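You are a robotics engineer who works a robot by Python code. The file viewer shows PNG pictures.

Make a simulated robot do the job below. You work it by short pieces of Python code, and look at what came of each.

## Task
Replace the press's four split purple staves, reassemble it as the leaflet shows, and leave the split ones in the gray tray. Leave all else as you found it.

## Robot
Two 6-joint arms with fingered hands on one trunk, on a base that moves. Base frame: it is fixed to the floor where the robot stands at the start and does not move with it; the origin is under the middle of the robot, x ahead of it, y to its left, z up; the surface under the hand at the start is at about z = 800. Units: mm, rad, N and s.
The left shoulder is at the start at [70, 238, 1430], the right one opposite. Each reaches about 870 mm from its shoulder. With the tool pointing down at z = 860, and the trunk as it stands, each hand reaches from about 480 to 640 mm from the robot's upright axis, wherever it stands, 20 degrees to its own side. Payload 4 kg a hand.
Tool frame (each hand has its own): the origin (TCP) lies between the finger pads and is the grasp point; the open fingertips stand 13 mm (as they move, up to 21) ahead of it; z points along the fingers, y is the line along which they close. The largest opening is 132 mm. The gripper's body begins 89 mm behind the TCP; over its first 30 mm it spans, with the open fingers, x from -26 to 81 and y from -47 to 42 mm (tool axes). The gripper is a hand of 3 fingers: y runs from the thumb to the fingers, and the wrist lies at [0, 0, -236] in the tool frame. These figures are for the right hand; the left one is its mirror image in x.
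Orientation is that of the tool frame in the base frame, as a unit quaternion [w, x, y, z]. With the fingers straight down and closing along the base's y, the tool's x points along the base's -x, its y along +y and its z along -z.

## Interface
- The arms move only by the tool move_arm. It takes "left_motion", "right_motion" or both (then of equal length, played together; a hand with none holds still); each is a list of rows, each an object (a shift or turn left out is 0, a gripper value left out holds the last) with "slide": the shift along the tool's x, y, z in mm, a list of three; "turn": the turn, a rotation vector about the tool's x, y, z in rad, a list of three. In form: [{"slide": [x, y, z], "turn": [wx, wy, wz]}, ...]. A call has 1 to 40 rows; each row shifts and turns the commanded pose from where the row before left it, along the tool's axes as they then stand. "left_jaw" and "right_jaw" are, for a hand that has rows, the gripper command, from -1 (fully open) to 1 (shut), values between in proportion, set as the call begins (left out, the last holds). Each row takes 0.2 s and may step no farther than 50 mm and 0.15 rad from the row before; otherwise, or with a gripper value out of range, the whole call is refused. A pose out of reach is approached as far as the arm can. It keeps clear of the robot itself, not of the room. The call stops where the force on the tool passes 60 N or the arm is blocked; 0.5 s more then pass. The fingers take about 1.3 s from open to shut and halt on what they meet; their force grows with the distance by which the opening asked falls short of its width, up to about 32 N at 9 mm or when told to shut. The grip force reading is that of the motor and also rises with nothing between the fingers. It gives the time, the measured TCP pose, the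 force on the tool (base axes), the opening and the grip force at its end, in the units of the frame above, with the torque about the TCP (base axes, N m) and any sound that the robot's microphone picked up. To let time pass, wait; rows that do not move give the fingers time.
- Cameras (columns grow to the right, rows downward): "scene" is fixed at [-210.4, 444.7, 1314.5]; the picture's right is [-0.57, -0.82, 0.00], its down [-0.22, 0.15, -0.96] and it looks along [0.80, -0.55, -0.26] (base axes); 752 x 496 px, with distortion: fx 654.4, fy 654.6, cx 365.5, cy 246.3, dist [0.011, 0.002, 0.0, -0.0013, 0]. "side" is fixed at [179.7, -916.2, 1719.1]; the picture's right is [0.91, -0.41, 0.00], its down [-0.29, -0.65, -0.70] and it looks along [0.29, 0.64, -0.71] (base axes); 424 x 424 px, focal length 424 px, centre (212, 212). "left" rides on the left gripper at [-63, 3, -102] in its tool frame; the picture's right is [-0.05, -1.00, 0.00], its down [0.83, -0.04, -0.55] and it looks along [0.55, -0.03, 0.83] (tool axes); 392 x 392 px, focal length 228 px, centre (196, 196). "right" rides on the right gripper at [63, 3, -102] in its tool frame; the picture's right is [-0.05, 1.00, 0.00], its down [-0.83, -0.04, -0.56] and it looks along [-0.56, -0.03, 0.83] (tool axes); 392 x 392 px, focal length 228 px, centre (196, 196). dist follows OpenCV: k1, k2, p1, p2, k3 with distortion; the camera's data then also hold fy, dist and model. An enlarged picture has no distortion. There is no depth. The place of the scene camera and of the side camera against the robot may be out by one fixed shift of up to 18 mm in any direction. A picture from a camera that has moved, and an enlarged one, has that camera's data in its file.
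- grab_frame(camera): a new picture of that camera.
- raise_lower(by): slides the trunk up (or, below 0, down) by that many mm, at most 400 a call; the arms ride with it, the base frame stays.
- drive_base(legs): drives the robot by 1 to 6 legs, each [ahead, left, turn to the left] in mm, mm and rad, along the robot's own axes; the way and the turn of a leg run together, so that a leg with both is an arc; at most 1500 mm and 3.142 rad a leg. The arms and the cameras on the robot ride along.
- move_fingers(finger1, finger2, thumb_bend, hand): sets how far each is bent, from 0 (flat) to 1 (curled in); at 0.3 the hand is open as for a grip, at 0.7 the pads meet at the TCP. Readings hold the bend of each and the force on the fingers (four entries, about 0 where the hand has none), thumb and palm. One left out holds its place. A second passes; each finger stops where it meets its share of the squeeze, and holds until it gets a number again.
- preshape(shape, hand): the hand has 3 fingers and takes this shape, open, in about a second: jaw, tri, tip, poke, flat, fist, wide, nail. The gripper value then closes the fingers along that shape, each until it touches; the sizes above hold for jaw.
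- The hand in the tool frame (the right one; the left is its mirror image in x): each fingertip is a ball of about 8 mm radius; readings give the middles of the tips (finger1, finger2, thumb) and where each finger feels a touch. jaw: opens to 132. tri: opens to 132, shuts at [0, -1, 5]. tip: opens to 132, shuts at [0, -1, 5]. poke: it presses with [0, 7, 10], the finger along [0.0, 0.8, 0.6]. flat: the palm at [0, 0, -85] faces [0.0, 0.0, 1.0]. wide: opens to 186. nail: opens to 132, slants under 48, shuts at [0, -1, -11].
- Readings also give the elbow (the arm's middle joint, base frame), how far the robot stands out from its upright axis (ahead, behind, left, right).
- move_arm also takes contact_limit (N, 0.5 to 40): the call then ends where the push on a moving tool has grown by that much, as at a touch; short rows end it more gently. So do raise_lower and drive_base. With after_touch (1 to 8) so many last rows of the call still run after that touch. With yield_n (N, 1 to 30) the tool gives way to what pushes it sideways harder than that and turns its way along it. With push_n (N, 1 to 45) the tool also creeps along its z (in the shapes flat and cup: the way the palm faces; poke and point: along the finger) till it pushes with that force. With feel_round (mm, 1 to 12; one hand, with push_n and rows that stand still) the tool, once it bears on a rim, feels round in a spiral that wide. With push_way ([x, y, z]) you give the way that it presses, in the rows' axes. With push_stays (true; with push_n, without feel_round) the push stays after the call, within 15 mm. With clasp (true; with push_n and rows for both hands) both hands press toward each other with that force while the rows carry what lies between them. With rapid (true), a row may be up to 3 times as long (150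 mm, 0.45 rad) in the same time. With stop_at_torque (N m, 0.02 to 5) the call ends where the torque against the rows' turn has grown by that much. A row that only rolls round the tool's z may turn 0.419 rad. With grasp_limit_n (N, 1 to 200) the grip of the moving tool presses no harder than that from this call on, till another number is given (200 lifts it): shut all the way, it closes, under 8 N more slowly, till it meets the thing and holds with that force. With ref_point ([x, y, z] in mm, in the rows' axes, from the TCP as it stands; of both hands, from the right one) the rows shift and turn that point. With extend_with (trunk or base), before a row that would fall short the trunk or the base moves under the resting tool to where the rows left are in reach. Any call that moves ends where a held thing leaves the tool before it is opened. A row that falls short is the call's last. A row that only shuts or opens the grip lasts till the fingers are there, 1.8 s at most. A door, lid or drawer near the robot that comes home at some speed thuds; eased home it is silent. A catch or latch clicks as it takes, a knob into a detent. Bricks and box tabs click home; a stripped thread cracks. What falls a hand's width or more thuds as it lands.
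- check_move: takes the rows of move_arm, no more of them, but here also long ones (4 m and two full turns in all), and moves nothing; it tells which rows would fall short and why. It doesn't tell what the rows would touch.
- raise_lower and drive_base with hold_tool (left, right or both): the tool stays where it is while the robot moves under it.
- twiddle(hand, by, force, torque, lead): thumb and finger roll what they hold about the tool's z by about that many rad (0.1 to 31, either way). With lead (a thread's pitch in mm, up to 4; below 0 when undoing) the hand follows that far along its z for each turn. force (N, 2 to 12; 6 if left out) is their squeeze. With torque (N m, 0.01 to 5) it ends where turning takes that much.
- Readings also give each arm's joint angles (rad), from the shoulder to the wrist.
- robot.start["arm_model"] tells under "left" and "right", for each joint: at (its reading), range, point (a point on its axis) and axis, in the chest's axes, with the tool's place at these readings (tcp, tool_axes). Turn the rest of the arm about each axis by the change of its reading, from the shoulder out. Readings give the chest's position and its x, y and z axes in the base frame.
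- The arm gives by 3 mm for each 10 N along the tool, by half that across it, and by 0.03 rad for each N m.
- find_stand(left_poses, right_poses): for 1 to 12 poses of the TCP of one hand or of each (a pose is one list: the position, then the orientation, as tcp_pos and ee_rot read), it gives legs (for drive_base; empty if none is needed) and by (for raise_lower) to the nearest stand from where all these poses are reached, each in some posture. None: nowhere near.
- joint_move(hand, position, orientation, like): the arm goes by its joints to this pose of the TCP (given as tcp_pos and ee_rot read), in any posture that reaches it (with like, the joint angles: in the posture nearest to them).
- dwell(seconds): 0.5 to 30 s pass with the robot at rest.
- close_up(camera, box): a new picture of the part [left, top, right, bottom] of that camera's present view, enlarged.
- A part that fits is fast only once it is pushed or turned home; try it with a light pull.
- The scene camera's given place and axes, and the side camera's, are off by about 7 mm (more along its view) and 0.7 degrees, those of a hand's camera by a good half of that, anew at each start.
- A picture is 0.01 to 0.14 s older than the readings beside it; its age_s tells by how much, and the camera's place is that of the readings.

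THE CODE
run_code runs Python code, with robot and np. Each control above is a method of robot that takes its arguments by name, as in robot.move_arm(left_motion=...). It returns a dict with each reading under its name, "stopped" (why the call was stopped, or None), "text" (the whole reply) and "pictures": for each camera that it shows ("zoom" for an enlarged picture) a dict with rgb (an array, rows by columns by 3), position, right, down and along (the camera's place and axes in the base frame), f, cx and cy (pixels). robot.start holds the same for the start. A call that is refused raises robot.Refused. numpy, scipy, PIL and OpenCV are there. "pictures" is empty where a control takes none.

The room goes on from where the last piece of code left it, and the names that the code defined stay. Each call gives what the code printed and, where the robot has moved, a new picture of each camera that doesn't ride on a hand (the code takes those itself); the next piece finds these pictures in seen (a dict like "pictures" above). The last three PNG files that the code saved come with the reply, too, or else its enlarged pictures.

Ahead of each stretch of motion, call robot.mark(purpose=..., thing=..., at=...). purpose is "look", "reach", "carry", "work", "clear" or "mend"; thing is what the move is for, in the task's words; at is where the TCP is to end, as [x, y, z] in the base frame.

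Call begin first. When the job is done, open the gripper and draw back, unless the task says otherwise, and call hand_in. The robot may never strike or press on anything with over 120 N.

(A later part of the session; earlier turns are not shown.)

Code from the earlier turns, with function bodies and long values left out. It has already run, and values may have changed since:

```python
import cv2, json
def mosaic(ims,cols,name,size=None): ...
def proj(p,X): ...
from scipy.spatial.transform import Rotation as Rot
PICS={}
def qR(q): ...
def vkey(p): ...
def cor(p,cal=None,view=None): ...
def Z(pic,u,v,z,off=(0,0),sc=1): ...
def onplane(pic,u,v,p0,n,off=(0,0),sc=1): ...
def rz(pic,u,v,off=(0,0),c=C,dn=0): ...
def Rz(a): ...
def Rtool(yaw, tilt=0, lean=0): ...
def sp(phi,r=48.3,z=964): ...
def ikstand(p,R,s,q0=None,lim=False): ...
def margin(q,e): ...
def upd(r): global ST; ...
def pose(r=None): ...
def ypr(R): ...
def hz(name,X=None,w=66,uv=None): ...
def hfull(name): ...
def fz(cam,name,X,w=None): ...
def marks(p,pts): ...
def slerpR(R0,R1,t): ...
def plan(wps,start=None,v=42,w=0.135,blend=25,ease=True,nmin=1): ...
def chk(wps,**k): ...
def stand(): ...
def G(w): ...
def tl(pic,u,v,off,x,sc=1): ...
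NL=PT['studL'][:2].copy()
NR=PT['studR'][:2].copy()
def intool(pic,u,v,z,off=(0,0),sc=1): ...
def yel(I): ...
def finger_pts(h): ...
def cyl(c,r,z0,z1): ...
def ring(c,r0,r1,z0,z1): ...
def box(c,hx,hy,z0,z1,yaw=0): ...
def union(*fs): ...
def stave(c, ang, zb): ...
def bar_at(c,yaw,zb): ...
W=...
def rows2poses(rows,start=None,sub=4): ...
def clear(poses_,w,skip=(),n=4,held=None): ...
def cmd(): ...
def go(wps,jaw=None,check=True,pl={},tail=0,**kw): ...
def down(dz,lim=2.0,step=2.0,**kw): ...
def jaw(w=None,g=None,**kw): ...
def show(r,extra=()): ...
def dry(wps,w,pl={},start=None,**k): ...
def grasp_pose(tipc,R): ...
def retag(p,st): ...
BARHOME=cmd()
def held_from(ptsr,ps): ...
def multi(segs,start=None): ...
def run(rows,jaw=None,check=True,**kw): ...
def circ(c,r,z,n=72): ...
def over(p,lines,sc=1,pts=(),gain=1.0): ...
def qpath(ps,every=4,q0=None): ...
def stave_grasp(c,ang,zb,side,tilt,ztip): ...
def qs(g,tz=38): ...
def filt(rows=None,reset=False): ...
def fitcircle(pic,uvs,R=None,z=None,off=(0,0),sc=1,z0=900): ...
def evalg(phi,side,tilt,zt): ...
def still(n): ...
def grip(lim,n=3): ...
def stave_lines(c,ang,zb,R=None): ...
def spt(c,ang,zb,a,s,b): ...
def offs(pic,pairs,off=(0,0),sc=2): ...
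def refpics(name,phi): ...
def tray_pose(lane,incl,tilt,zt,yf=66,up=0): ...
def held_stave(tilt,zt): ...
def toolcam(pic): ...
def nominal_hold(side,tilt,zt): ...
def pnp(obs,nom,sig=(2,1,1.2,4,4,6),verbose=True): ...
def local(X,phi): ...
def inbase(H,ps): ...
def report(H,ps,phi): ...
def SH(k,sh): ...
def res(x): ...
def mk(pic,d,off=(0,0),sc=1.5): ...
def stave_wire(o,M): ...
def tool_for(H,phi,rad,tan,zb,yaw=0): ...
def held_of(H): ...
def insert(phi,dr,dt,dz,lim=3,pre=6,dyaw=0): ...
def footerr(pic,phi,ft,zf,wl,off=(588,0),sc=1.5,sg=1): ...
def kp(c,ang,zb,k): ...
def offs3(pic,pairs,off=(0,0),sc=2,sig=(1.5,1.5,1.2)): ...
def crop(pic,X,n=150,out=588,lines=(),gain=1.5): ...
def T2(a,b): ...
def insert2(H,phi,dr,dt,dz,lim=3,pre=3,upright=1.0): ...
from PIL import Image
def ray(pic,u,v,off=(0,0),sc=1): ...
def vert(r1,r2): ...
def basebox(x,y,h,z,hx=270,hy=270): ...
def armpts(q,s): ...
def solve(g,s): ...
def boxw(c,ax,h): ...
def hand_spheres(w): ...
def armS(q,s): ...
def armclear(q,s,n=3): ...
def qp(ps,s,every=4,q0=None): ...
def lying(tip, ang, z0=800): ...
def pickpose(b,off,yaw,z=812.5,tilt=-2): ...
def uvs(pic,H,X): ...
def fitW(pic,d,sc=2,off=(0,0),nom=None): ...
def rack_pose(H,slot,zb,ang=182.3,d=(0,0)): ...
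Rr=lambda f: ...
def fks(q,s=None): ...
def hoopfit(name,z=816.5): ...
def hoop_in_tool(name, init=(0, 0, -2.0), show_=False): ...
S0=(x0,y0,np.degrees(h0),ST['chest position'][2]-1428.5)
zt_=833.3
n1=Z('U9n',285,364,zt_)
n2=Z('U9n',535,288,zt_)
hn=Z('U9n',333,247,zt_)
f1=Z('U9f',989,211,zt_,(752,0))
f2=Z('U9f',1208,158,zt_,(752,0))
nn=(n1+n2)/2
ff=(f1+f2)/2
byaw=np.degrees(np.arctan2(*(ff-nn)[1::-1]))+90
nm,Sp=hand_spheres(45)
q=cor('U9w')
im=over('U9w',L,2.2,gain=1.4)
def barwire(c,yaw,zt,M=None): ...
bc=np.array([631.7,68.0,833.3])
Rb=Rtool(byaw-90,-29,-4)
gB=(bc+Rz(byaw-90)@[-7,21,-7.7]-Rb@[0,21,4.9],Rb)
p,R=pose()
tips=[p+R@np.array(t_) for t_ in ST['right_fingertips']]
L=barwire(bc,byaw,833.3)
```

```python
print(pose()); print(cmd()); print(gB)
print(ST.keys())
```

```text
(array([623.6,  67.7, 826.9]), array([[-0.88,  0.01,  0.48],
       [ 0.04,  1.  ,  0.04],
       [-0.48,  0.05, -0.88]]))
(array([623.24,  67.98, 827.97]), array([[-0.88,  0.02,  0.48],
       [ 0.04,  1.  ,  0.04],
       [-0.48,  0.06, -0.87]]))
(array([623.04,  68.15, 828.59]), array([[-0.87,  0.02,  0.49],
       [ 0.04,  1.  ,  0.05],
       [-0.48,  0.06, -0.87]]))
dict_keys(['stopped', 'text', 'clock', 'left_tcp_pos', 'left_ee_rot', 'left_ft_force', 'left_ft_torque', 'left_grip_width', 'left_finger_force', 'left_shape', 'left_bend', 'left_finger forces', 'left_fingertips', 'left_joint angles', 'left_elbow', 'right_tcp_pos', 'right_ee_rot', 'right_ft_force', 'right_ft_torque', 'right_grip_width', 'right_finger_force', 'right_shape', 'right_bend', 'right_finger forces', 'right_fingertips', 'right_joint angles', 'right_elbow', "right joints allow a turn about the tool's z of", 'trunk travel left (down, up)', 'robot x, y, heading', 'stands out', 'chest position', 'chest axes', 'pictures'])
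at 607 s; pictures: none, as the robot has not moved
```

```python
robot.mark(purpose='reach',thing='crossbar',at=[623.0,68.1,829.0])
p,R=cmd()
r=run([dict(slide=list(map(float,R.T@np.array([0,0,1.2])))),dict(slide=[0,0,0])])
p,R=pose(); 
T=np.array([ST['right_fingertips'][k] for k in ST['right_fingertips']]) if isinstance(ST['right_fingertips'],dict) else np.array(ST['right_fingertips'])
print(T); print((p+T@R.T)-[0,0,833.3]); p,R=cmd(); print((p+T@R.T)-[0,0,833.3])
a=hfull('V1')
b=hz('V1z',np.r_[bc[:2],826],w=120)
L=barwire(bc,byaw,833.3)
mosaic([over(a,L,2),over(b,L,2,gain=1.3)],2,'v1.png')
```

```text
t 607.8 stop: None | pos [622.8  68.8 827.7] ypr [ -2.42 -28.54  -3.45] F [-0.7, -0.2, -0.7] T [-0.02, 0.0, -0.01] w 38.9 gf 0.0
   q [0.192, 0.038, 0.0, 1.096, -0.176, -0.82, -1.018] chest z 1462.2 tips [[12.8, 27.8, 6.2], [-11.6, 26.8, 5.3], [0.7, -29.0, 4.2]] ff [0.1, 0.0, 0.0, 0.1, 0.0, 0.0]
   rows 2 err [-0.44  0.82 -1.47]
[[ 12.8  27.8   6.2]
 [-11.6  26.8   5.3]
 [  0.7 -29.    4.2]]
[[614.91  97.28 -15.68]
 [635.88  95.34  -3.29]
 [623.81  40.04 -11.15]]
[[615.3   96.76 -14.58]
 [636.22  94.74  -2.12]
 [624.1   39.48 -10.22]]
at 608 s; pictures: scene, side, v1.png
```

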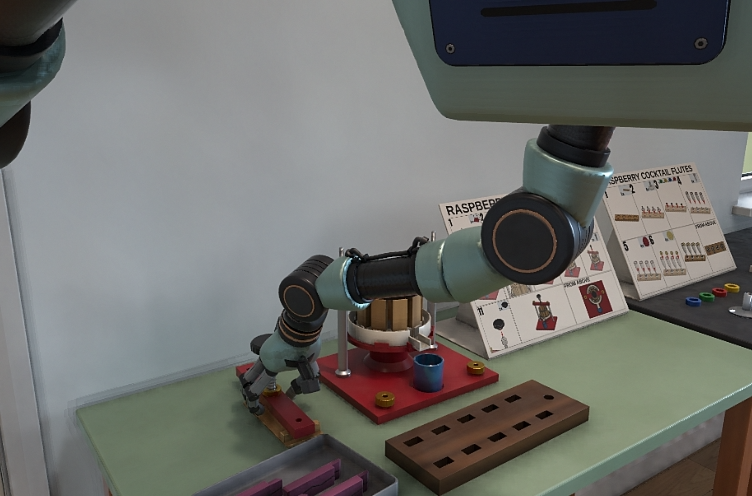

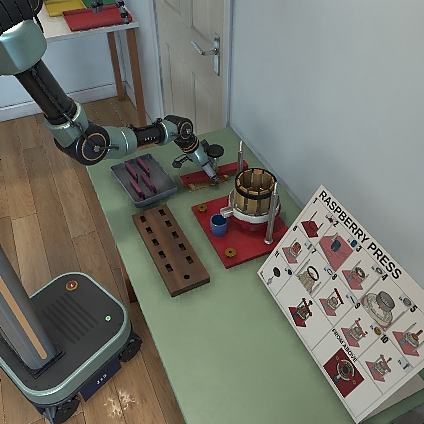

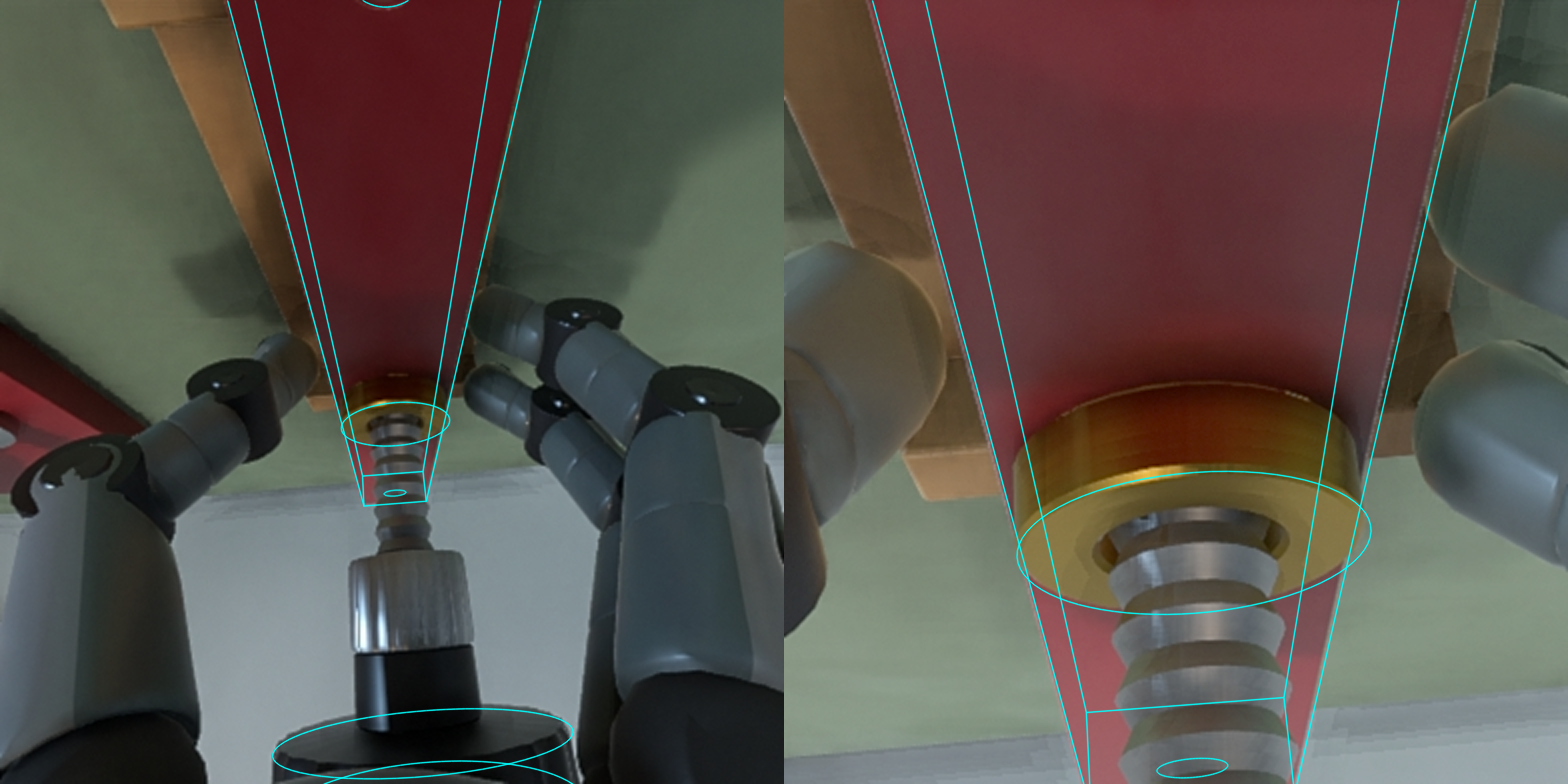

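```python
robot.mark(purpose='reach',thing='crossbar',at=[623.0,68.1,828.6])
r=run(still(4),jaw=G(14),grasp_limit_n=200)
print(r['text'])
p,R=cmd(); T=np.array(ST['right_fingertips']); print((p+T@R.T)-[0,0,833.3])
a=hfull('V2')
b=hz('V2z',np.r_[bc[:2],826],w=120)
L=barwire(bc,byaw,833.3)
mosaic([over(a,L,2),over(b,L,2,gain=1.3)],2,'v2.png')
```

```text
t 609.8 stop: None | pos [622.8  68.9 827.3] ypr [ -2.51 -28.42  -3.35] F [1.1, 0.5, -1.0] T [0.02, 0.02, 0.01] w 27.7 gf 31.7
   q [0.19, 0.038, 0.0, 1.096, -0.176, -0.82, -1.018] chest z 1463.0 tips [[12.0, 21.4, 4.9], [-12.4, 21.5, 4.4], [-0.2, -22.0, 3.6]] ff [14.6, 14.6, 0.0, 0.0, 29.1, 0.0]
    right_mean force : [0.22, -0.01, 0.23]
    right_touch : [[12.3, 16.0, 5.0], [-11.6, 15.8, 5.7], [0.4, -15.9, 3.4]]
   rows 4 err [-0.31  0.67 -1.43]
clock: 609.8
left_tcp_pos: [482.9, 589.2, 1174.9]
left_ee_rot: [-0.001, -0.216, 0.976, 0.0]
left_ft_force: [-0.1, 0.0, 0.6]
left_mean force: [0.08, -0.16, 0.15]
left_ft_torque: [0.01, 0.0, 0.02]
left_grip_width: 132.2
left_finger_force: 0.0
left_shape: jaw
left_bend: [0.3, 0.3, 0.3]
left_finger forces: [0.0, 0.0, 0.1, 0.1, 0.1, 0.0]
left_fingertips: [[-12.0, 74.1, 4.8], [12.3, 74.3, 5.2], [-0.1, -75.8, 2.8]]
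left_joint angles: [0.981, -0.002, 0.0, 1.019, -0.002, -1.998, 1.573]
left_elbow: [206.1, 464.2, 1310.4]
right_tcp_pos: [622.8, 68.9, 827.3]
right_ee_rot: [0.246, 0.014, 0.969, 0.023]
right_ft_force: [1.1, 0.5, -1.0]
right_mean force: [0.22, -0.01, 0.23]
right_ft_torque: [0.02, 0.02, 0.01]
right_grip_width: 27.7
right_finger_force: 31.7
right_shape: tip
right_bend: [0.62, 0.62, 0.61]
right_finger forces: [14.6, 14.6, 0.0, 0.0, 29.1, 0.0]
right_fingertips: [[12.0, 21.4, 4.9], [-12.4, 21.5, 4.4], [-0.2, -22.0, 3.6]]
right_touch: [[12.3, 16.0, 5.0], [-11.6, 15.8, 5.7], [0.4, -15.9, 3.4]]
right_joint angles: [0.19, 0.038, 0.0, 1.096, -0.176, -0.82, -1.018]
right_elbow: [234.7, -60.2, 1154.7]
right joints allow a turn about the tool's z of: [4.014, -1.92]
trunk travel left (down, up): [-908.0, 32.0]
robot x, y, heading: [-16.5, 101.7, 0.436]
stands out: [744.0, 271.0, 320.0, 352.0]
chest position: [-9.7, 100.0, 1463.0]
chest axes: [[0.9075, 0.4201, -0.0035], [-0.4201, 0.9075, 0.0004], [0.0034, 0.0012, 1.0]]
[[615.19  90.45 -13.81]
 [636.34  89.56  -1.67]
 [624.6   46.58  -9.22]]
at 610 s; pictures: scene, side, v2.png
```

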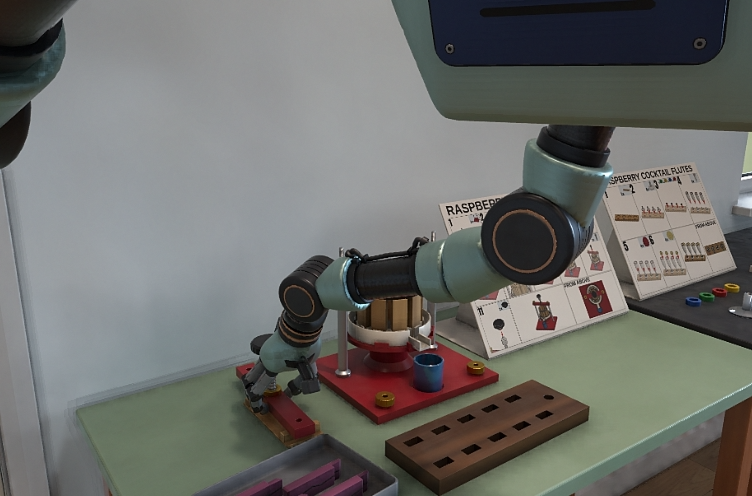

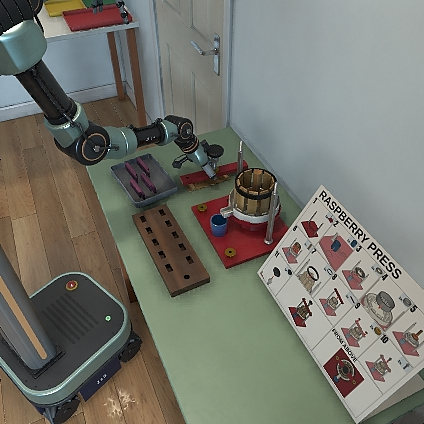

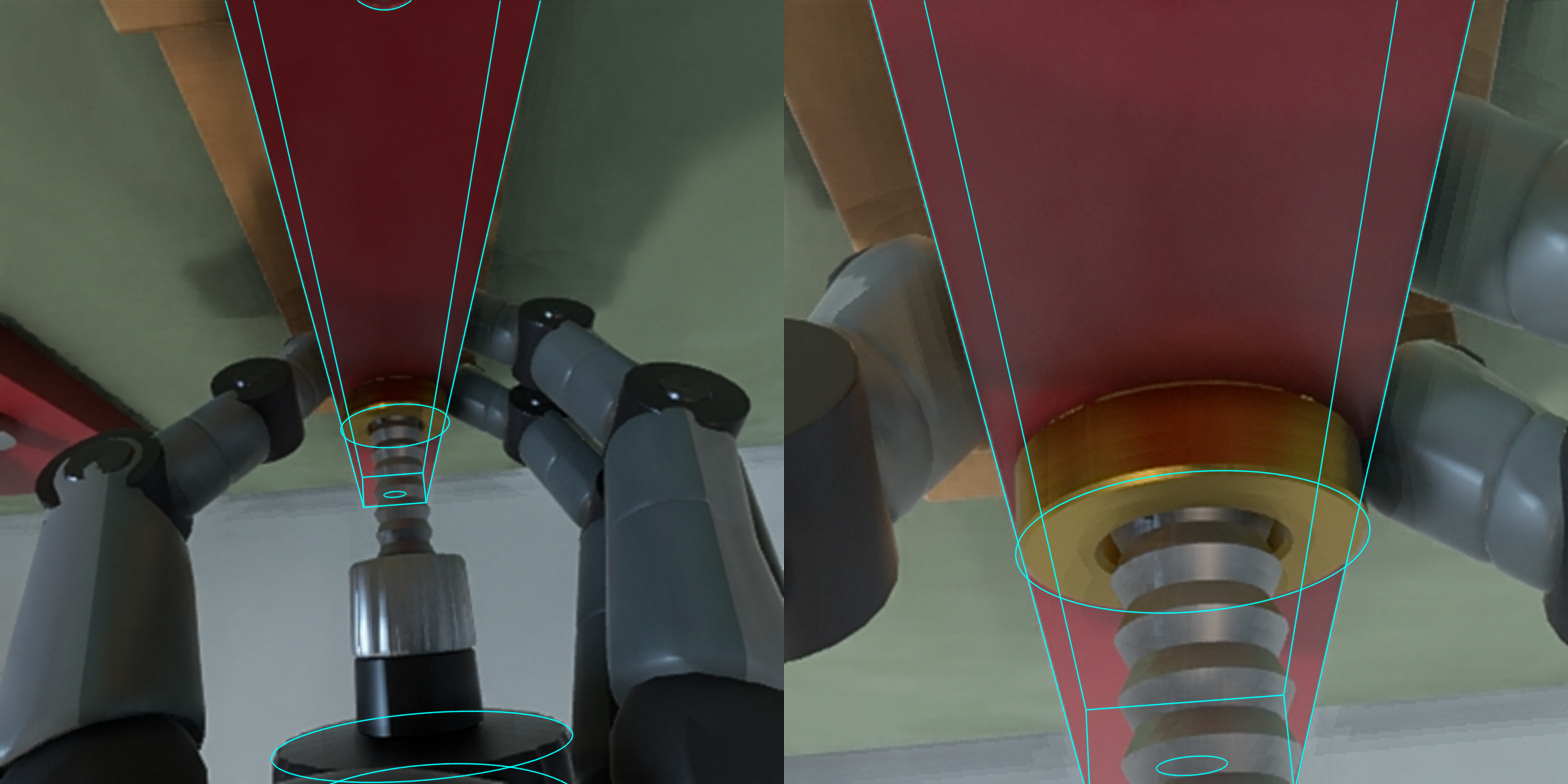

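```python
GRIP0=cmd(); BAR0=(np.r_[bc[:2],833.3],Rz(byaw))
robot.mark(purpose='carry',thing='crossbar',at=[623.0,68.1,844])
p,R=cmd()
rows=[dict(slide=list(map(float,R.T@np.array([0,0,d])))) for d in (1.5,2.5,3,3,3,2)]+still(2)
r=run(rows)
print(r.get('right_mean force'), r.get('right_touch'))
a=hfull('V3')
b=hz('V3z',uv=proj(cor('V2'),np.r_[bc[:2],826]),w=120)
def barin(ps):
    p,R=ps; D=R@GRIP0[1].T; return p+D@(BAR0[0]-GRIP0[0]), D@BAR0[1]
o,M=barin((a['tcp'],a['R']))
L=barwire(o,0,o[2],M)
mosaic([over(a,L,2),over(b,L,2,gain=1.3)],2,'v3.png')
```

```text
t 611.4 stop: None | pos [623.8  67.9 843.5] ypr [ -2.51 -28.42  -3.35] F [0.4, 0.2, -6.5] T [0.0, 0.04, 0.03] w 27.7 gf 32.3
   q [0.169, 0.04, 0.0, 1.178, -0.164, -0.881, -1.031] chest z 1463.0 tips [[12.0, 21.4, 4.9], [-12.4, 21.5, 4.4], [-0.2, -22.0, 3.6]] ff [14.7, 14.4, 0.1, 0.0, 29.0, 0.0]
    right_mean force : [-0.55, 0.04, -6.1]
    right_touch : [[12.1, 16.1, 5.0], [-11.0, 15.9, 4.3], [-0.4, -16.4, 4.1]]
   rows 8 err [ 0.77 -0.51  0.15]
[-0.55, 0.04, -6.1] [[12.1, 16.1, 5.0], [-11.0, 15.9, 4.3], [-0.4, -16.4, 4.1]]
at 611 s; pictures: scene, side, v3.png
```

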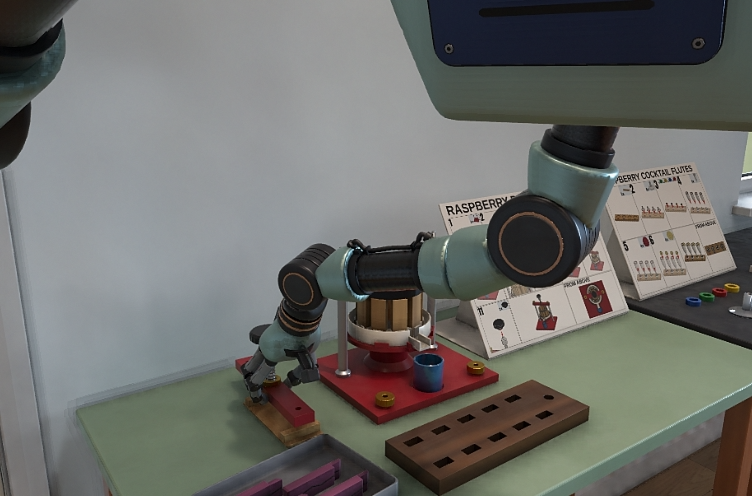

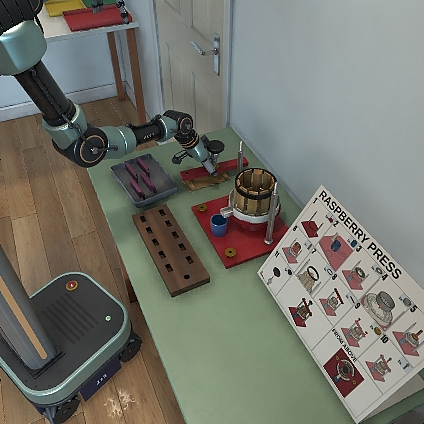

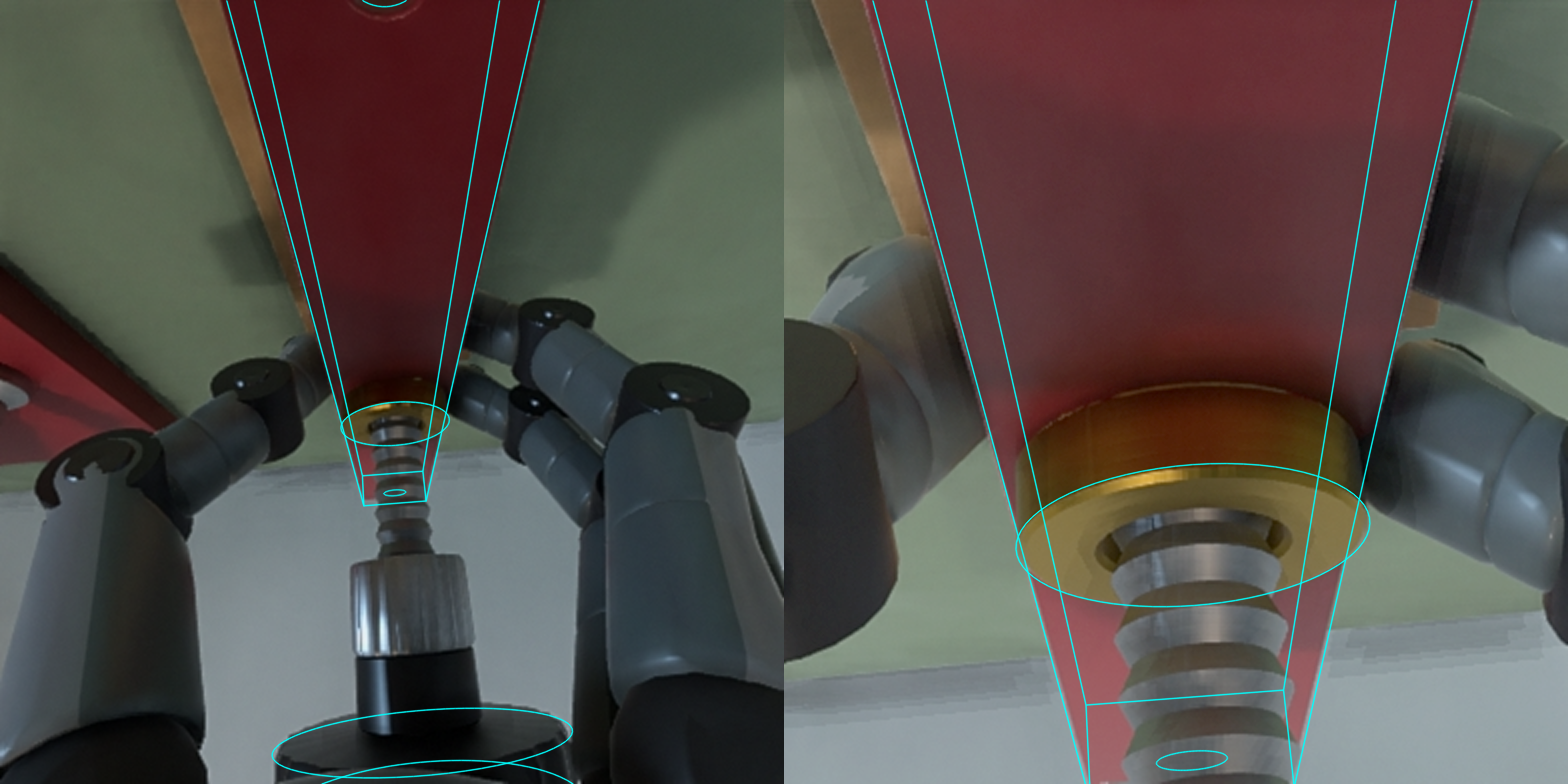

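```python
a0=hz('V3h',uv=(194,20),w=66)
r=upd(robot.dwell(seconds=3)); show(r)
a=hfull('V4')
b=hz('V4z',uv=proj(cor('V2'),np.r_[bc[:2],826]),w=120)
a1=hz('V4h',uv=(194,20),w=66)
mosaic([PICS['V3z'],b,a0,a1],2,'v4.png',size=(600,600))
```

```text
t 614.4 stop: None | pos [623.7  68.  843.2] ypr [ -2.51 -28.42  -3.35] F [-0.4, -0.3, -6.4] T [0.0, 0.1, -0.02] w 27.7 gf 31.8
   q [0.169, 0.04, 0.0, 1.178, -0.164, -0.88, -1.03] chest z 1463.0 tips [[12.0, 21.4, 4.9], [-12.4, 21.5, 4.4], [-0.2, -22.0, 3.6]] ff [14.6, 14.5, 0.0, 0.0, 29.0, 0.0]
    right_mean force : [-0.03, -0.12, -6.15]
    right_touch : [[11.2, 16.0, 5.3], [-11.2, 15.9, 5.1], [-0.2, -15.7, 4.3]]
at 614 s; pictures: scene, side, v4.png
```

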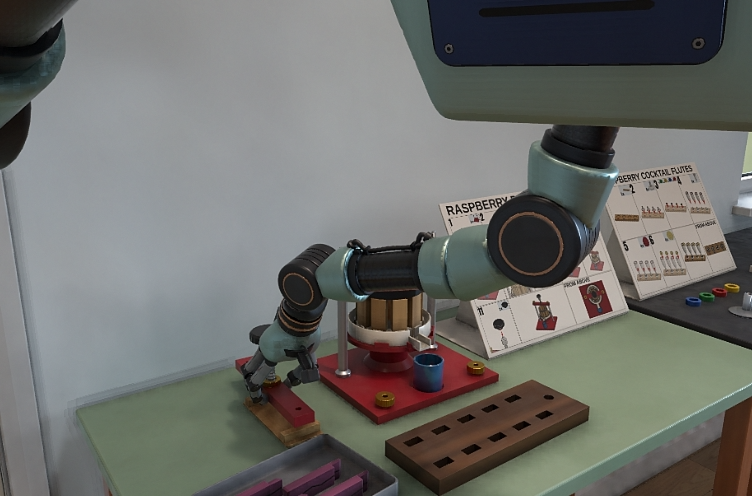

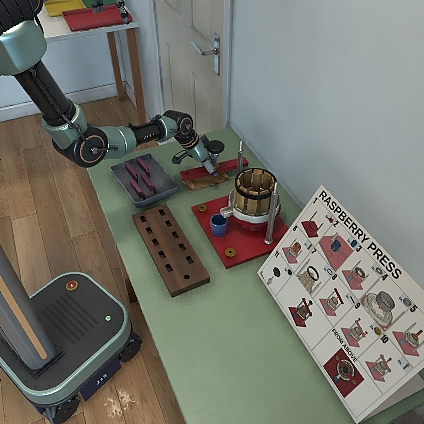

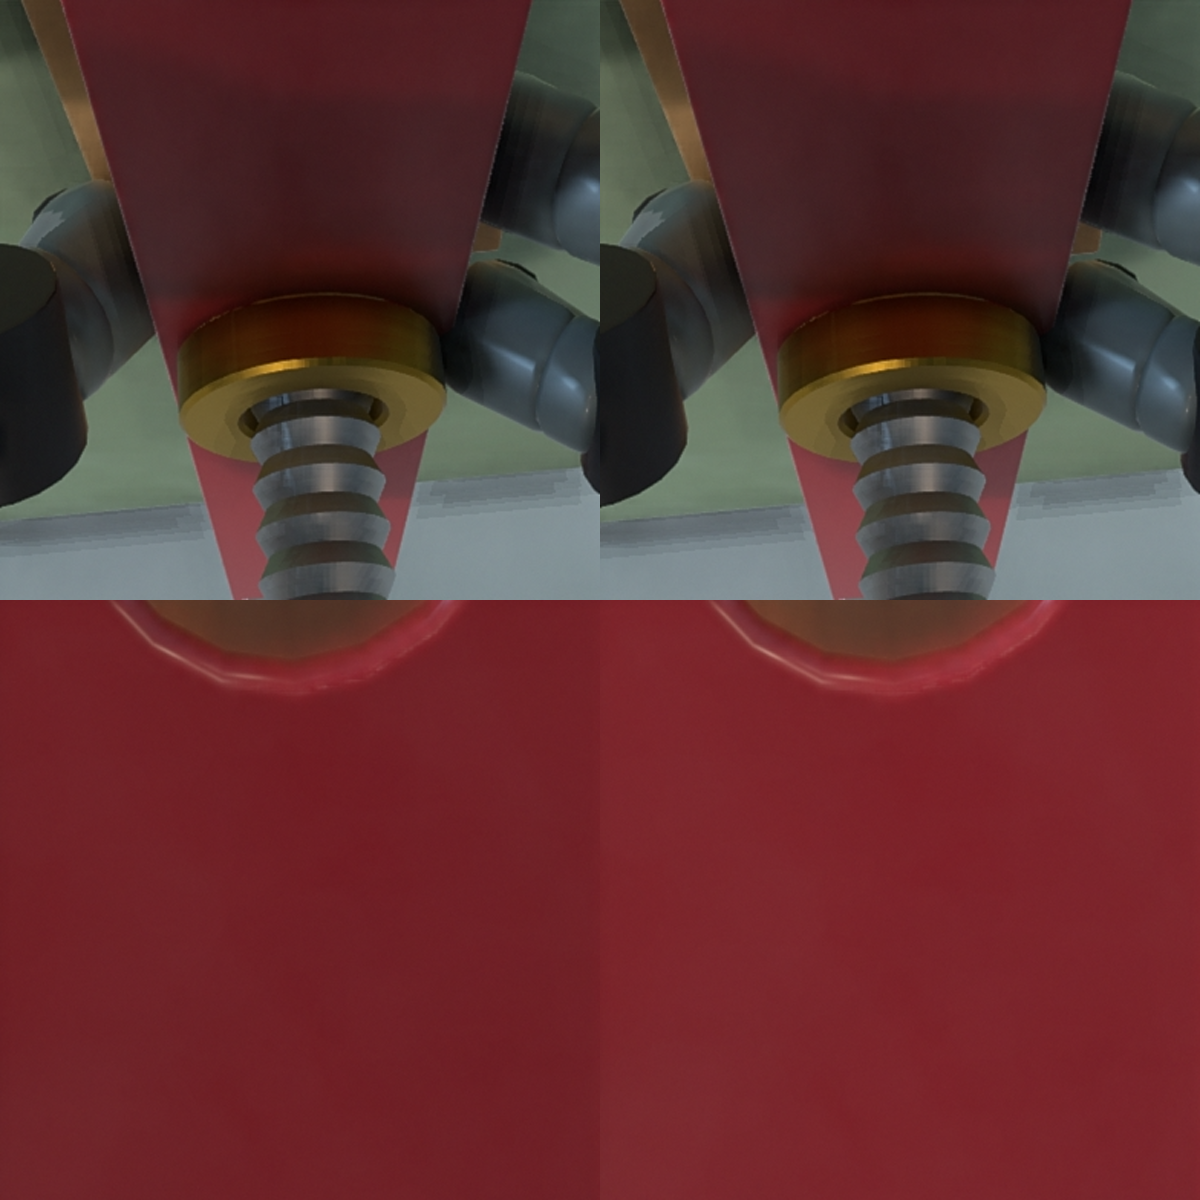

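```python
A=PICS['V2']['rgb']; B=PICS['V4']['rgb']
def shift(A,B,box,sc=6):
    x0,y0,x1,y1=box
    g=lambda I:cv2.resize(cv2.cvtColor(I,cv2.COLOR_RGB2GRAY).astype(np.float32),None,fx=sc,fy=sc,interpolation=cv2.INTER_CUBIC)
    a=g(A); b=g(B); t=a[y0*sc:y1*sc,x0*sc:x1*sc]; m=6
    Y0=max(0,(y0-m)*sc); s=b[Y0:(y1+m)*sc,(x0-m)*sc:(x1+m)*sc]
    rr=cv2.matchTemplate(s,t,cv2.TM_CCOEFF_NORMED); _,mx,_,loc=cv2.minMaxLoc(rr)
    return (loc[0]/sc-m, (loc[1]+Y0)/sc-y0, round(mx,3))
print('hole',shift(A,B,(178,0,208,9)))
print('spindle',shift(A,B,(186,212,212,240)))
print('hub',shift(A,B,(180,270,228,335)))
print('wheel',shift(A,B,(160,345,250,385)))
o,M=barin((PICS['V4']['tcp'],PICS['V4']['R']))
mosaic([cv2.resize(A[:40,160:226],None,fx=10,fy=10,interpolation=cv2.INTER_CUBIC),cv2.resize(B[:40,160:226],None,fx=10,fy=10,interpolation=cv2.INTER_CUBIC),cv2.resize(A[260:392,130:290],None,fx=4,fy=4,interpolation=cv2.INTER_CUBIC),cv2.resize(B[260:392,130:290],None,fx=4,fy=4,interpolation=cv2.INTER_CUBIC)],2,'v5.png')
```

```text
hole (0.33333333333333304, 6.0, 0.886)
spindle (0.0, 0.1666666666666572, 0.944)
hub (0.16666666666666696, -0.3333333333333144, 0.99)
wheel (0.0, -2.1666666666666856, 0.988)
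at 614 s; pictures: v5.png
```

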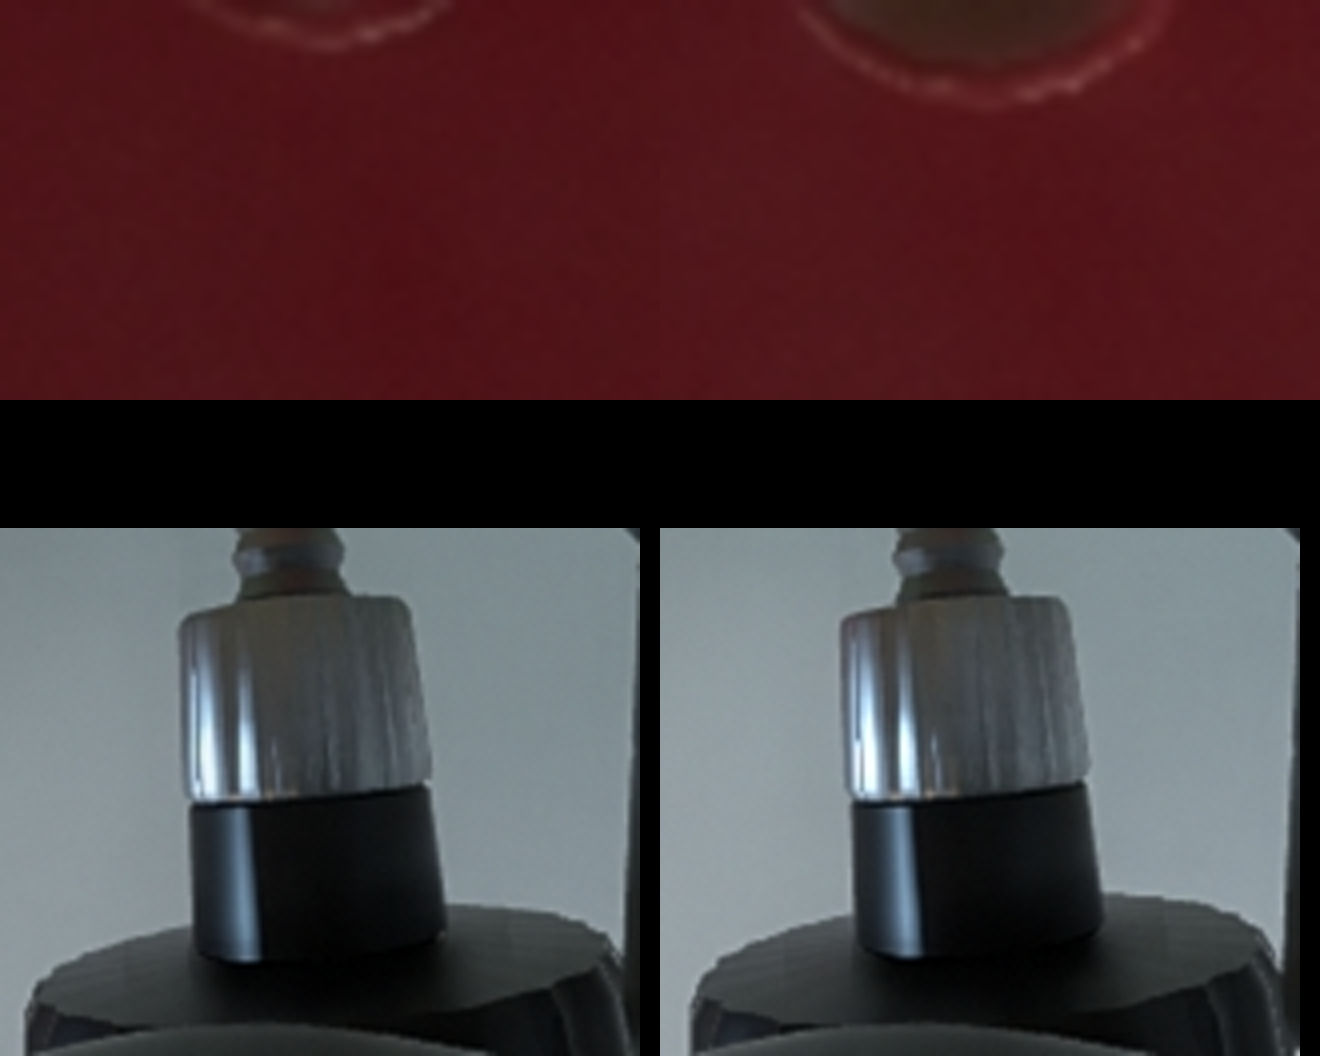

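```python
from scipy.optimize import least_squares
q2=cor('V2')
o0,M0=BAR0
# local: y along the bar; which sign points to the far end?
far=M0[:,1]*np.sign(M0[0,1]); sgn=np.sign(M0[0,1]); print('far',far,sgn)
feats=[((-89.8,0),6.0),((-6,17),0.17),((-11,54),-0.33),((20,74.5),-2.17)]
def P(s,h,x):
    th=np.radians(x[2]); return o0+far*(s*np.cos(th)+h*np.sin(th)+x[0])+np.array([0,0,1])*(-s*np.sin(th)+h*np.cos(th)+x[1])
res=lambda x:[proj(q2,P(*f,x))[1]-proj(q2,P(*f,[0,0,0]))[1]-d for f,d in feats]
s=least_squares(res,[0,0,0]); print(s.x,s.fun)
for f,d in feats: print(proj(q2,P(*f,[0,0,0])))
x=s.x
side=np.cross([0,0,1],far)
Mp=Rot.from_rotvec(side*np.radians(x[2])).as_matrix()@M0
op=o0+far*x[0]+np.array([0,0,x[1]])
print('far end z', (op+Mp[:,1]*sgn*95)[2]-833.3)
pV,RV=PICS['V2']['tcp'],PICS['V2']['R']
BIT=(RV.T@(op-pV),RV.T@Mp)     # bar in tool
def barin(ps): return ps[0]+ps[1]@BIT[0], ps[1]@BIT[1]
def tool_for(o,M): R=M@BIT[1].T; return o-R@BIT[0],R
# seat: far end toward -y
ax=np.r_[NR[:2],0]-np.r_[NL[:2],0]; ax/=np.linalg.norm(ax); 
Ms=np.c_[np.cross(ax*sgn,[0,0,1]),ax*sgn,[0,0,1]]
mid=(np.array(NL[:2])+np.array(NR[:2]))/2
SEAT=tool_for(np.r_[mid,1021.8],Ms); print('seat',SEAT[0],ypr(SEAT[1]), 'old',BARHOME[0],ypr(BARHOME[1]), NL,NR)
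print(W.keys())
```

```text
far [ 1.   -0.05 -0.  ] -1.0
[ 0.54 -0.3   0.89] [ 0.   -0.02  0.01  0.  ]
[192.72   5.64]
[198.63 226.89]
[206.08 310.56]
[208.16 359.47]
far end z -1.7781933697373233
seat [ 648.46 -158.31 1016.47] [-89.78 -29.45  -3.54] old [ 648.49 -156.58 1018.4 ] [-90.13 -32.02  -0.08] [648.62 -72.44] [ 648.26 -262.68]
dict_keys(['table', 'wall', 'postL', 'postR', 'pan', 'cup', 'redbase', 'rack', 'leaflet', 'tray', 'rest', 's18', 's90', 's162', 's234', 's306', 's342', 'nutL', 'nutR', 'bar', 'sieve', 's126', 'old1', 'old2', 's54', 'old3', 's198', 'old4', 's270', 'stem', 'hoop'])
at 614 s; pictures: none, as the robot has not moved
```

```python
W.pop('bar',None)
loc=[]
for y in np.arange(-108,108.1,9):
    for x_ in (-8,0,8): loc.append([x_,y,-7.7,8.0])
for sx in (-1,1):
    for sy in (-1,1):
        for z in (-2,-13.4): loc.append([sx*13.6,sy*112.8,z,2.5])
loc.append([0,0,-14,7])
for z in range(10,80,10): loc.append([0,0,z,13])
for a_ in range(0,360,30): loc.append([23*np.cos(np.radians(a_)),23*np.sin(np.radians(a_)),81,8])
loc=np.array(loc,float); HB=np.c_[BIT[0]+loc[:,:3]@BIT[1].T,loc[:,3]]
p,R=cmd()
y0=ypr(SEAT[1])[0]
def Ry(yaw): return Rz(yaw-y0)@SEAT[1]
wps=[(np.array([622,67.5,960.]),Ry(-3)),(np.array([636,45,1055.]),Ry(-28)),(np.array([648,-60,1070.]),Ry(-78)),(SEAT[0]+[0,8,50],SEAT[1]),(SEAT[0]+[0,0,41],SEAT[1])]
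pl=dict(v=28,w=.085,blend=30)
rows=dry(wps,28,pl,held=HB,skip=('rest',),n=6)
ps=rows2poses(rows,cmd(),1)
np.set_printoptions(linewidth=200)
print(qp(ps,S0,every=2))
print(robot.check_move(right_motion=rows)['text'][:300])
print(np.round([np.r_[np.linalg.norm(r_['slide']),np.linalg.norm(r_['turn'])] for r_ in rows],3).T)
```

```text
25 rows [(7.6, 'postL', 'held', 100), (7.6, 'postR', 'held', 100), (21.3, 'tray', 'held', 0), (26.2, 'table', 'f1tip', 0), (41.3, 'stem', 'held', 100), (52.9, 'leaflet', 'held', 100)]
[[ 623.22   68.28  843.39    0.19    0.05    0.      1.14   -0.16   -0.86   -1.03    0.    130.5 ]
 [ 622.84   68.03  880.07    0.15    0.05    0.      1.31   -0.14   -0.99   -1.05    0.    137.3 ]
 [ 622.29   67.64  934.42    0.12    0.06    0.      1.51   -0.13   -1.16   -1.07    0.    159.3 ]
 [ 625.54   61.81  984.      0.15    0.05    0.      1.64   -0.18   -1.33   -0.98    0.    191.7 ]
 [ 630.83   53.31 1019.93    0.2     0.03    0.      1.69   -0.27   -1.47   -0.85    0.    219.9 ]
 [ 635.66   43.06 1050.79    0.26    0.02    0.      1.7    -0.34   -1.59   -0.73    0.    244.8 ]
 [ 638.32   24.68 1057.9     0.3     0.04    0.      1.68   -0.38   -1.66   -0.6     0.    246.3 ]
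 [ 640.59    4.82 1060.74    0.33    0.07    0.      1.64   -0.4    -1.72   -0.45    0.    236.3 ]
 [ 642.86  -15.03 1063.58    0.37    0.1     0.      1.59   -0.41   -1.78   -0.32    0.    221.2 ]
 [ 645.13  -34.88 1066.42    0.41    0.14    0.      1.53   -0.4    -1.84   -0.18    0.    203.9 ]
 [ 647.34  -56.4  1069.07    0.46    0.18    0.      1.46   -0.37   -1.89   -0.04    0.    184.4 ]
 [ 648.23 -105.41 1068.23    0.45    0.3     0.      1.43   -0.26   -1.93    0.08    0.    167.1 ]
 [ 648.45 -151.29 1063.68    0.44    0.41    0.      1.4    -0.15   -1.93    0.17    0.    155.5 ]]
every row is in reach
right fingertips at the last pose, as now bent (base frame): [[670.0, -151.0, 1047.0], [670.0, -172.0, 1058.0], [627.0, -162.0, 1052.0]]
[[13.59 23.1  27.18 27.18 27.16 22.99 18.65 18.65 18.55 14.48 10.3  10.09 10.09 10.09 10.09 10.09 10.09 10.09 10.09 11.7  21.87 27.18 27.14 18.98  9.36]
 [ 0.    0.    0.    0.    0.03  0.08  0.08  0.08  0.08  0.08  0.08  0.08  0.08  0.08  0.08  0.08  0.08  0.08  0.08  0.08  0.08  0.07  0.06  0.04  0.  ]]
at 614 s; pictures: scene, side
```

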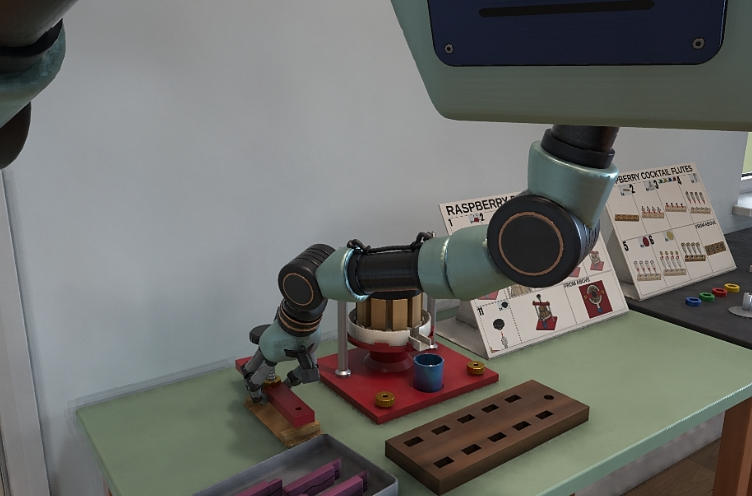

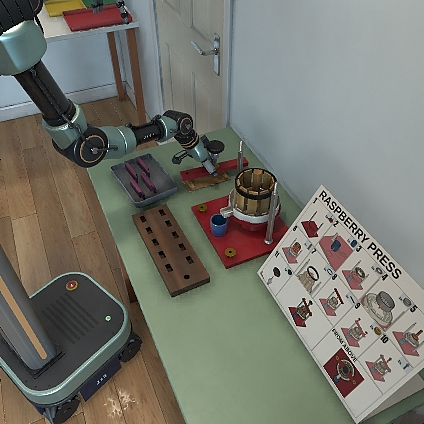

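```python
wps=[(np.array([622,67.5,965.]),Ry(-3)),(np.array([636,45,1066.]),Ry(-28)),(np.array([648,-60,1074.]),Ry(-78)),(SEAT[0]+[0,8,52],SEAT[1]),(SEAT[0]+[0,0,41],SEAT[1])]
pl=dict(v=24,w=.075,blend=30)
rows=dry(wps,28,pl,held=HB,skip=('rest',),n=4)
robot.mark(purpose='carry',thing='crossbar',at=list(map(float,SEAT[0]+[0,0,41])))
r=go(wps,pl=pl,tail=2)
a=hfull('W1'); o,M=barin((a['tcp'],a['R'])); L=barwire(o,0,o[2],M)
studs=[(circ(c[:2],4,1039.4),(255,255,0)) for c in (NL,NR)]
h=hz('W1h',uv=(194,33),w=66)
s1=fz('scene','W1sL',np.r_[NL[:2],1042],w=60); s2=fz('scene','W1sR',np.r_[NR[:2],1042],w=60)
d1=fz('side','W1dL',np.r_[NL[:2],1042],w=50); d2=fz('side','W1dR',np.r_[NR[:2],1042],w=50)
mosaic([over(a,L+studs,2),over(h,L+studs,2,gain=1.3),over(s1,L+studs,1,gain=1.2),over(s2,L+studs,1,gain=1.2),over(d1,L+studs,2,gain=1.2),over(d2,L+studs,2,gain=1.2)],3,'w1.png',size=(600,600))
print(s1['rgb'].shape,d1['rgb'].shape)
```

```text
28 rows [(7.6, 'postL', 'held', 112), (7.6, 'postR', 'held', 112), (21.3, 'tray', 'held', 0), (26.2, 'table', 'f1tip', 0)]
t 621.1 stop: None | pos [ 648.2 -159.4 1056.7] ypr [-89.37 -29.35  -3.35] F [0.3, -0.1, -6.1] T [0.08, 0.0, -0.02] w 27.7 gf 32.5
   q [0.407, 0.422, 0.0, 1.428, -0.134, -1.927, 0.178] chest z 1461.7 tips [[12.0, 21.4, 4.9], [-12.4, 21.5, 4.4], [-0.2, -22.0, 3.6]] ff [14.6, 14.4, 0.0, 0.1, 29.0, 0.0]
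    right_mean force : [0.24, -0.2, -6.29]
    right_touch : [[12.1, 15.3, 5.4], [-10.8, 15.8, 5.2], [-0.1, -15.8, 3.7]]
   rows 30 err [-0.26 -1.09 -0.77]
(497, 752, 3) (424, 424, 3)
at 621 s; pictures: scene, side, w1.png
```

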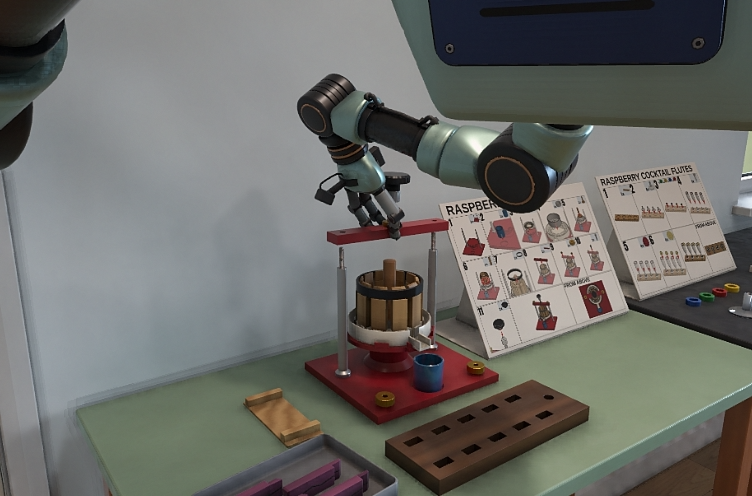

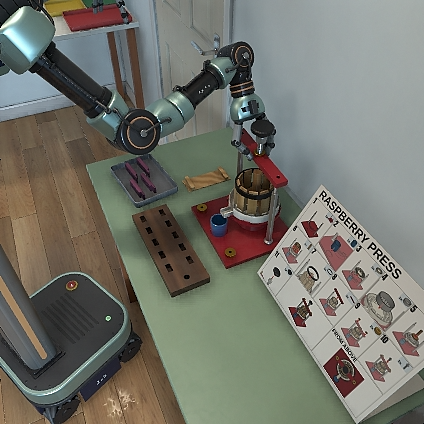

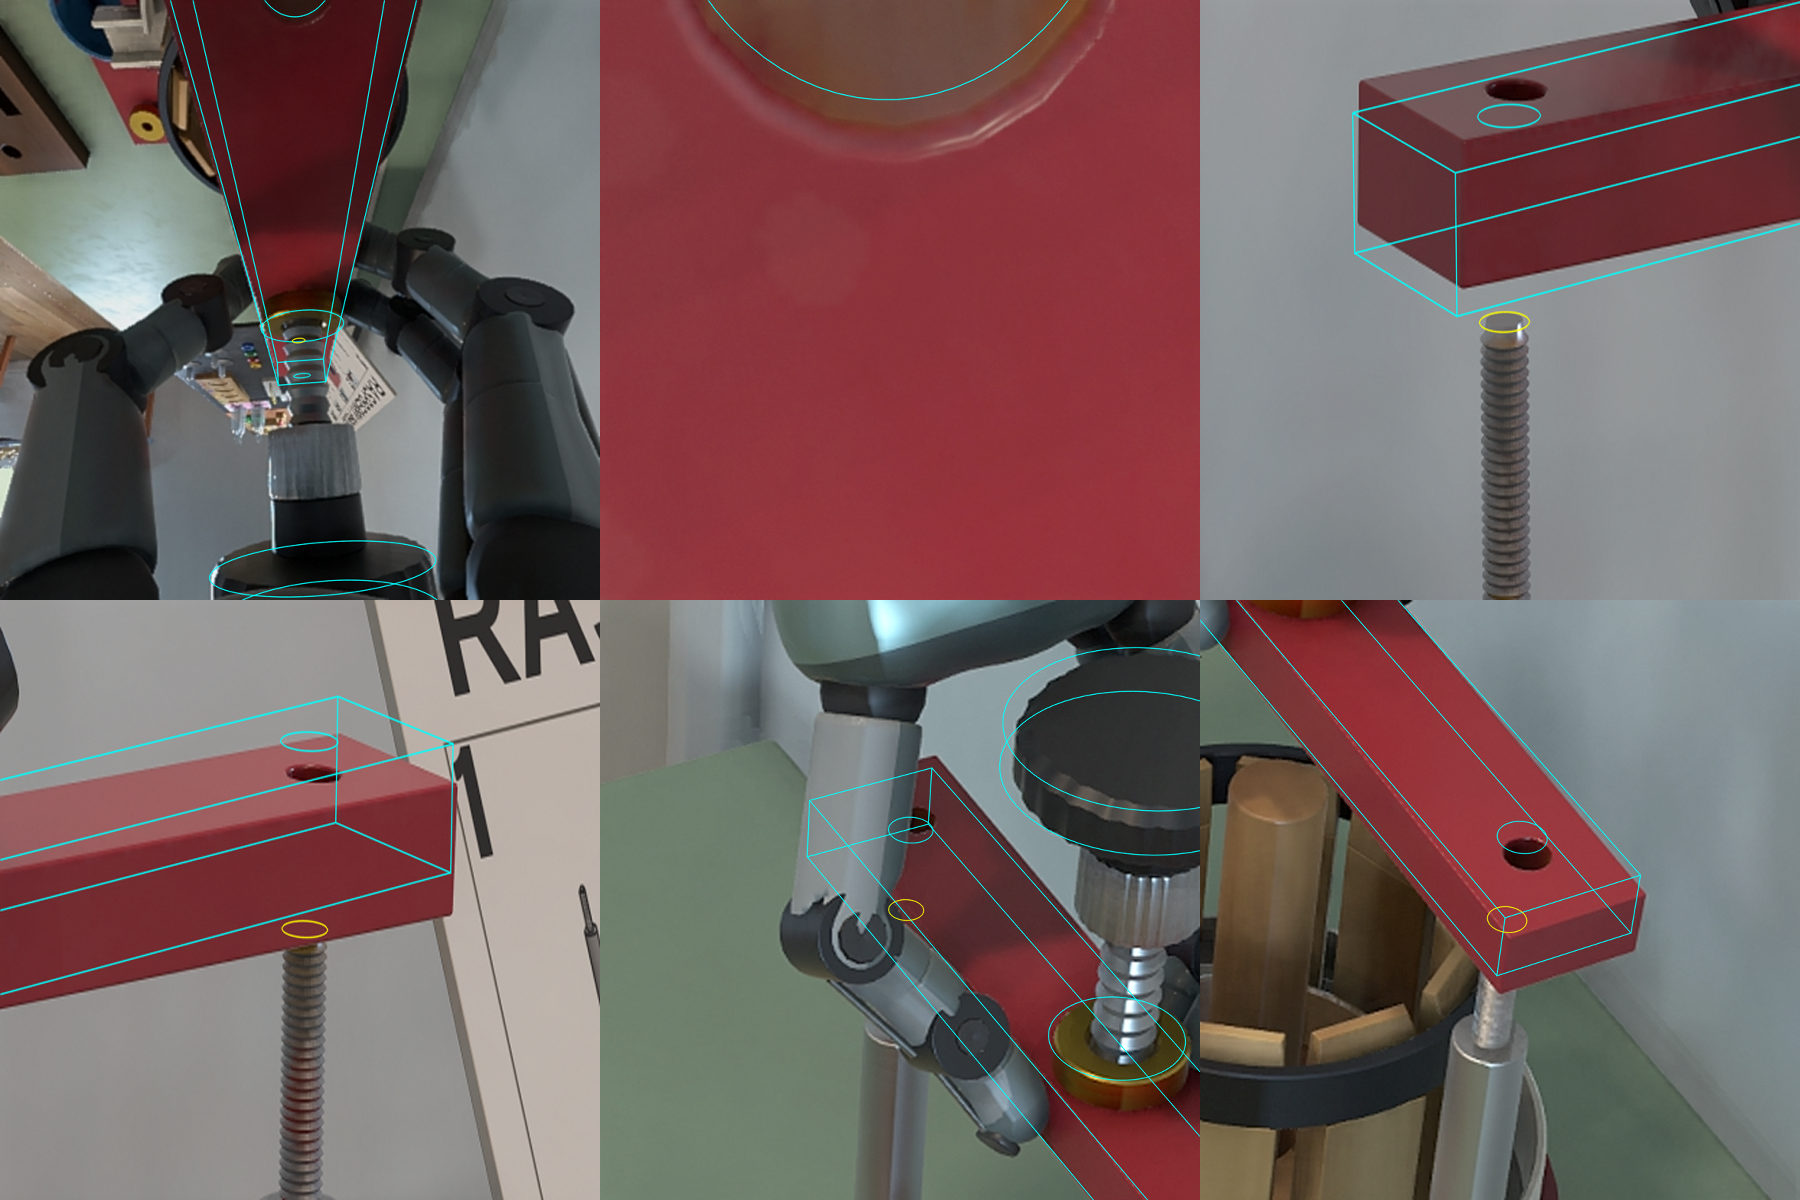

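```python
def big(n,sc=2,g=1.3): 
    im=cv2.resize(PICS[n]['rgb'],None,fx=sc,fy=sc,interpolation=cv2.INTER_CUBIC); return (255*(im/255.)**(1/g)).astype(np.uint8)
Image.fromarray(big('W1sL')).save('a1.png'); Image.fromarray(big('W1sR')).save('a2.png'); mosaic([big('W1dL'),big('W1dR')],2,'a3.png')
```

```text
at 621 s; pictures: a1.png, a2.png, a3.png
```

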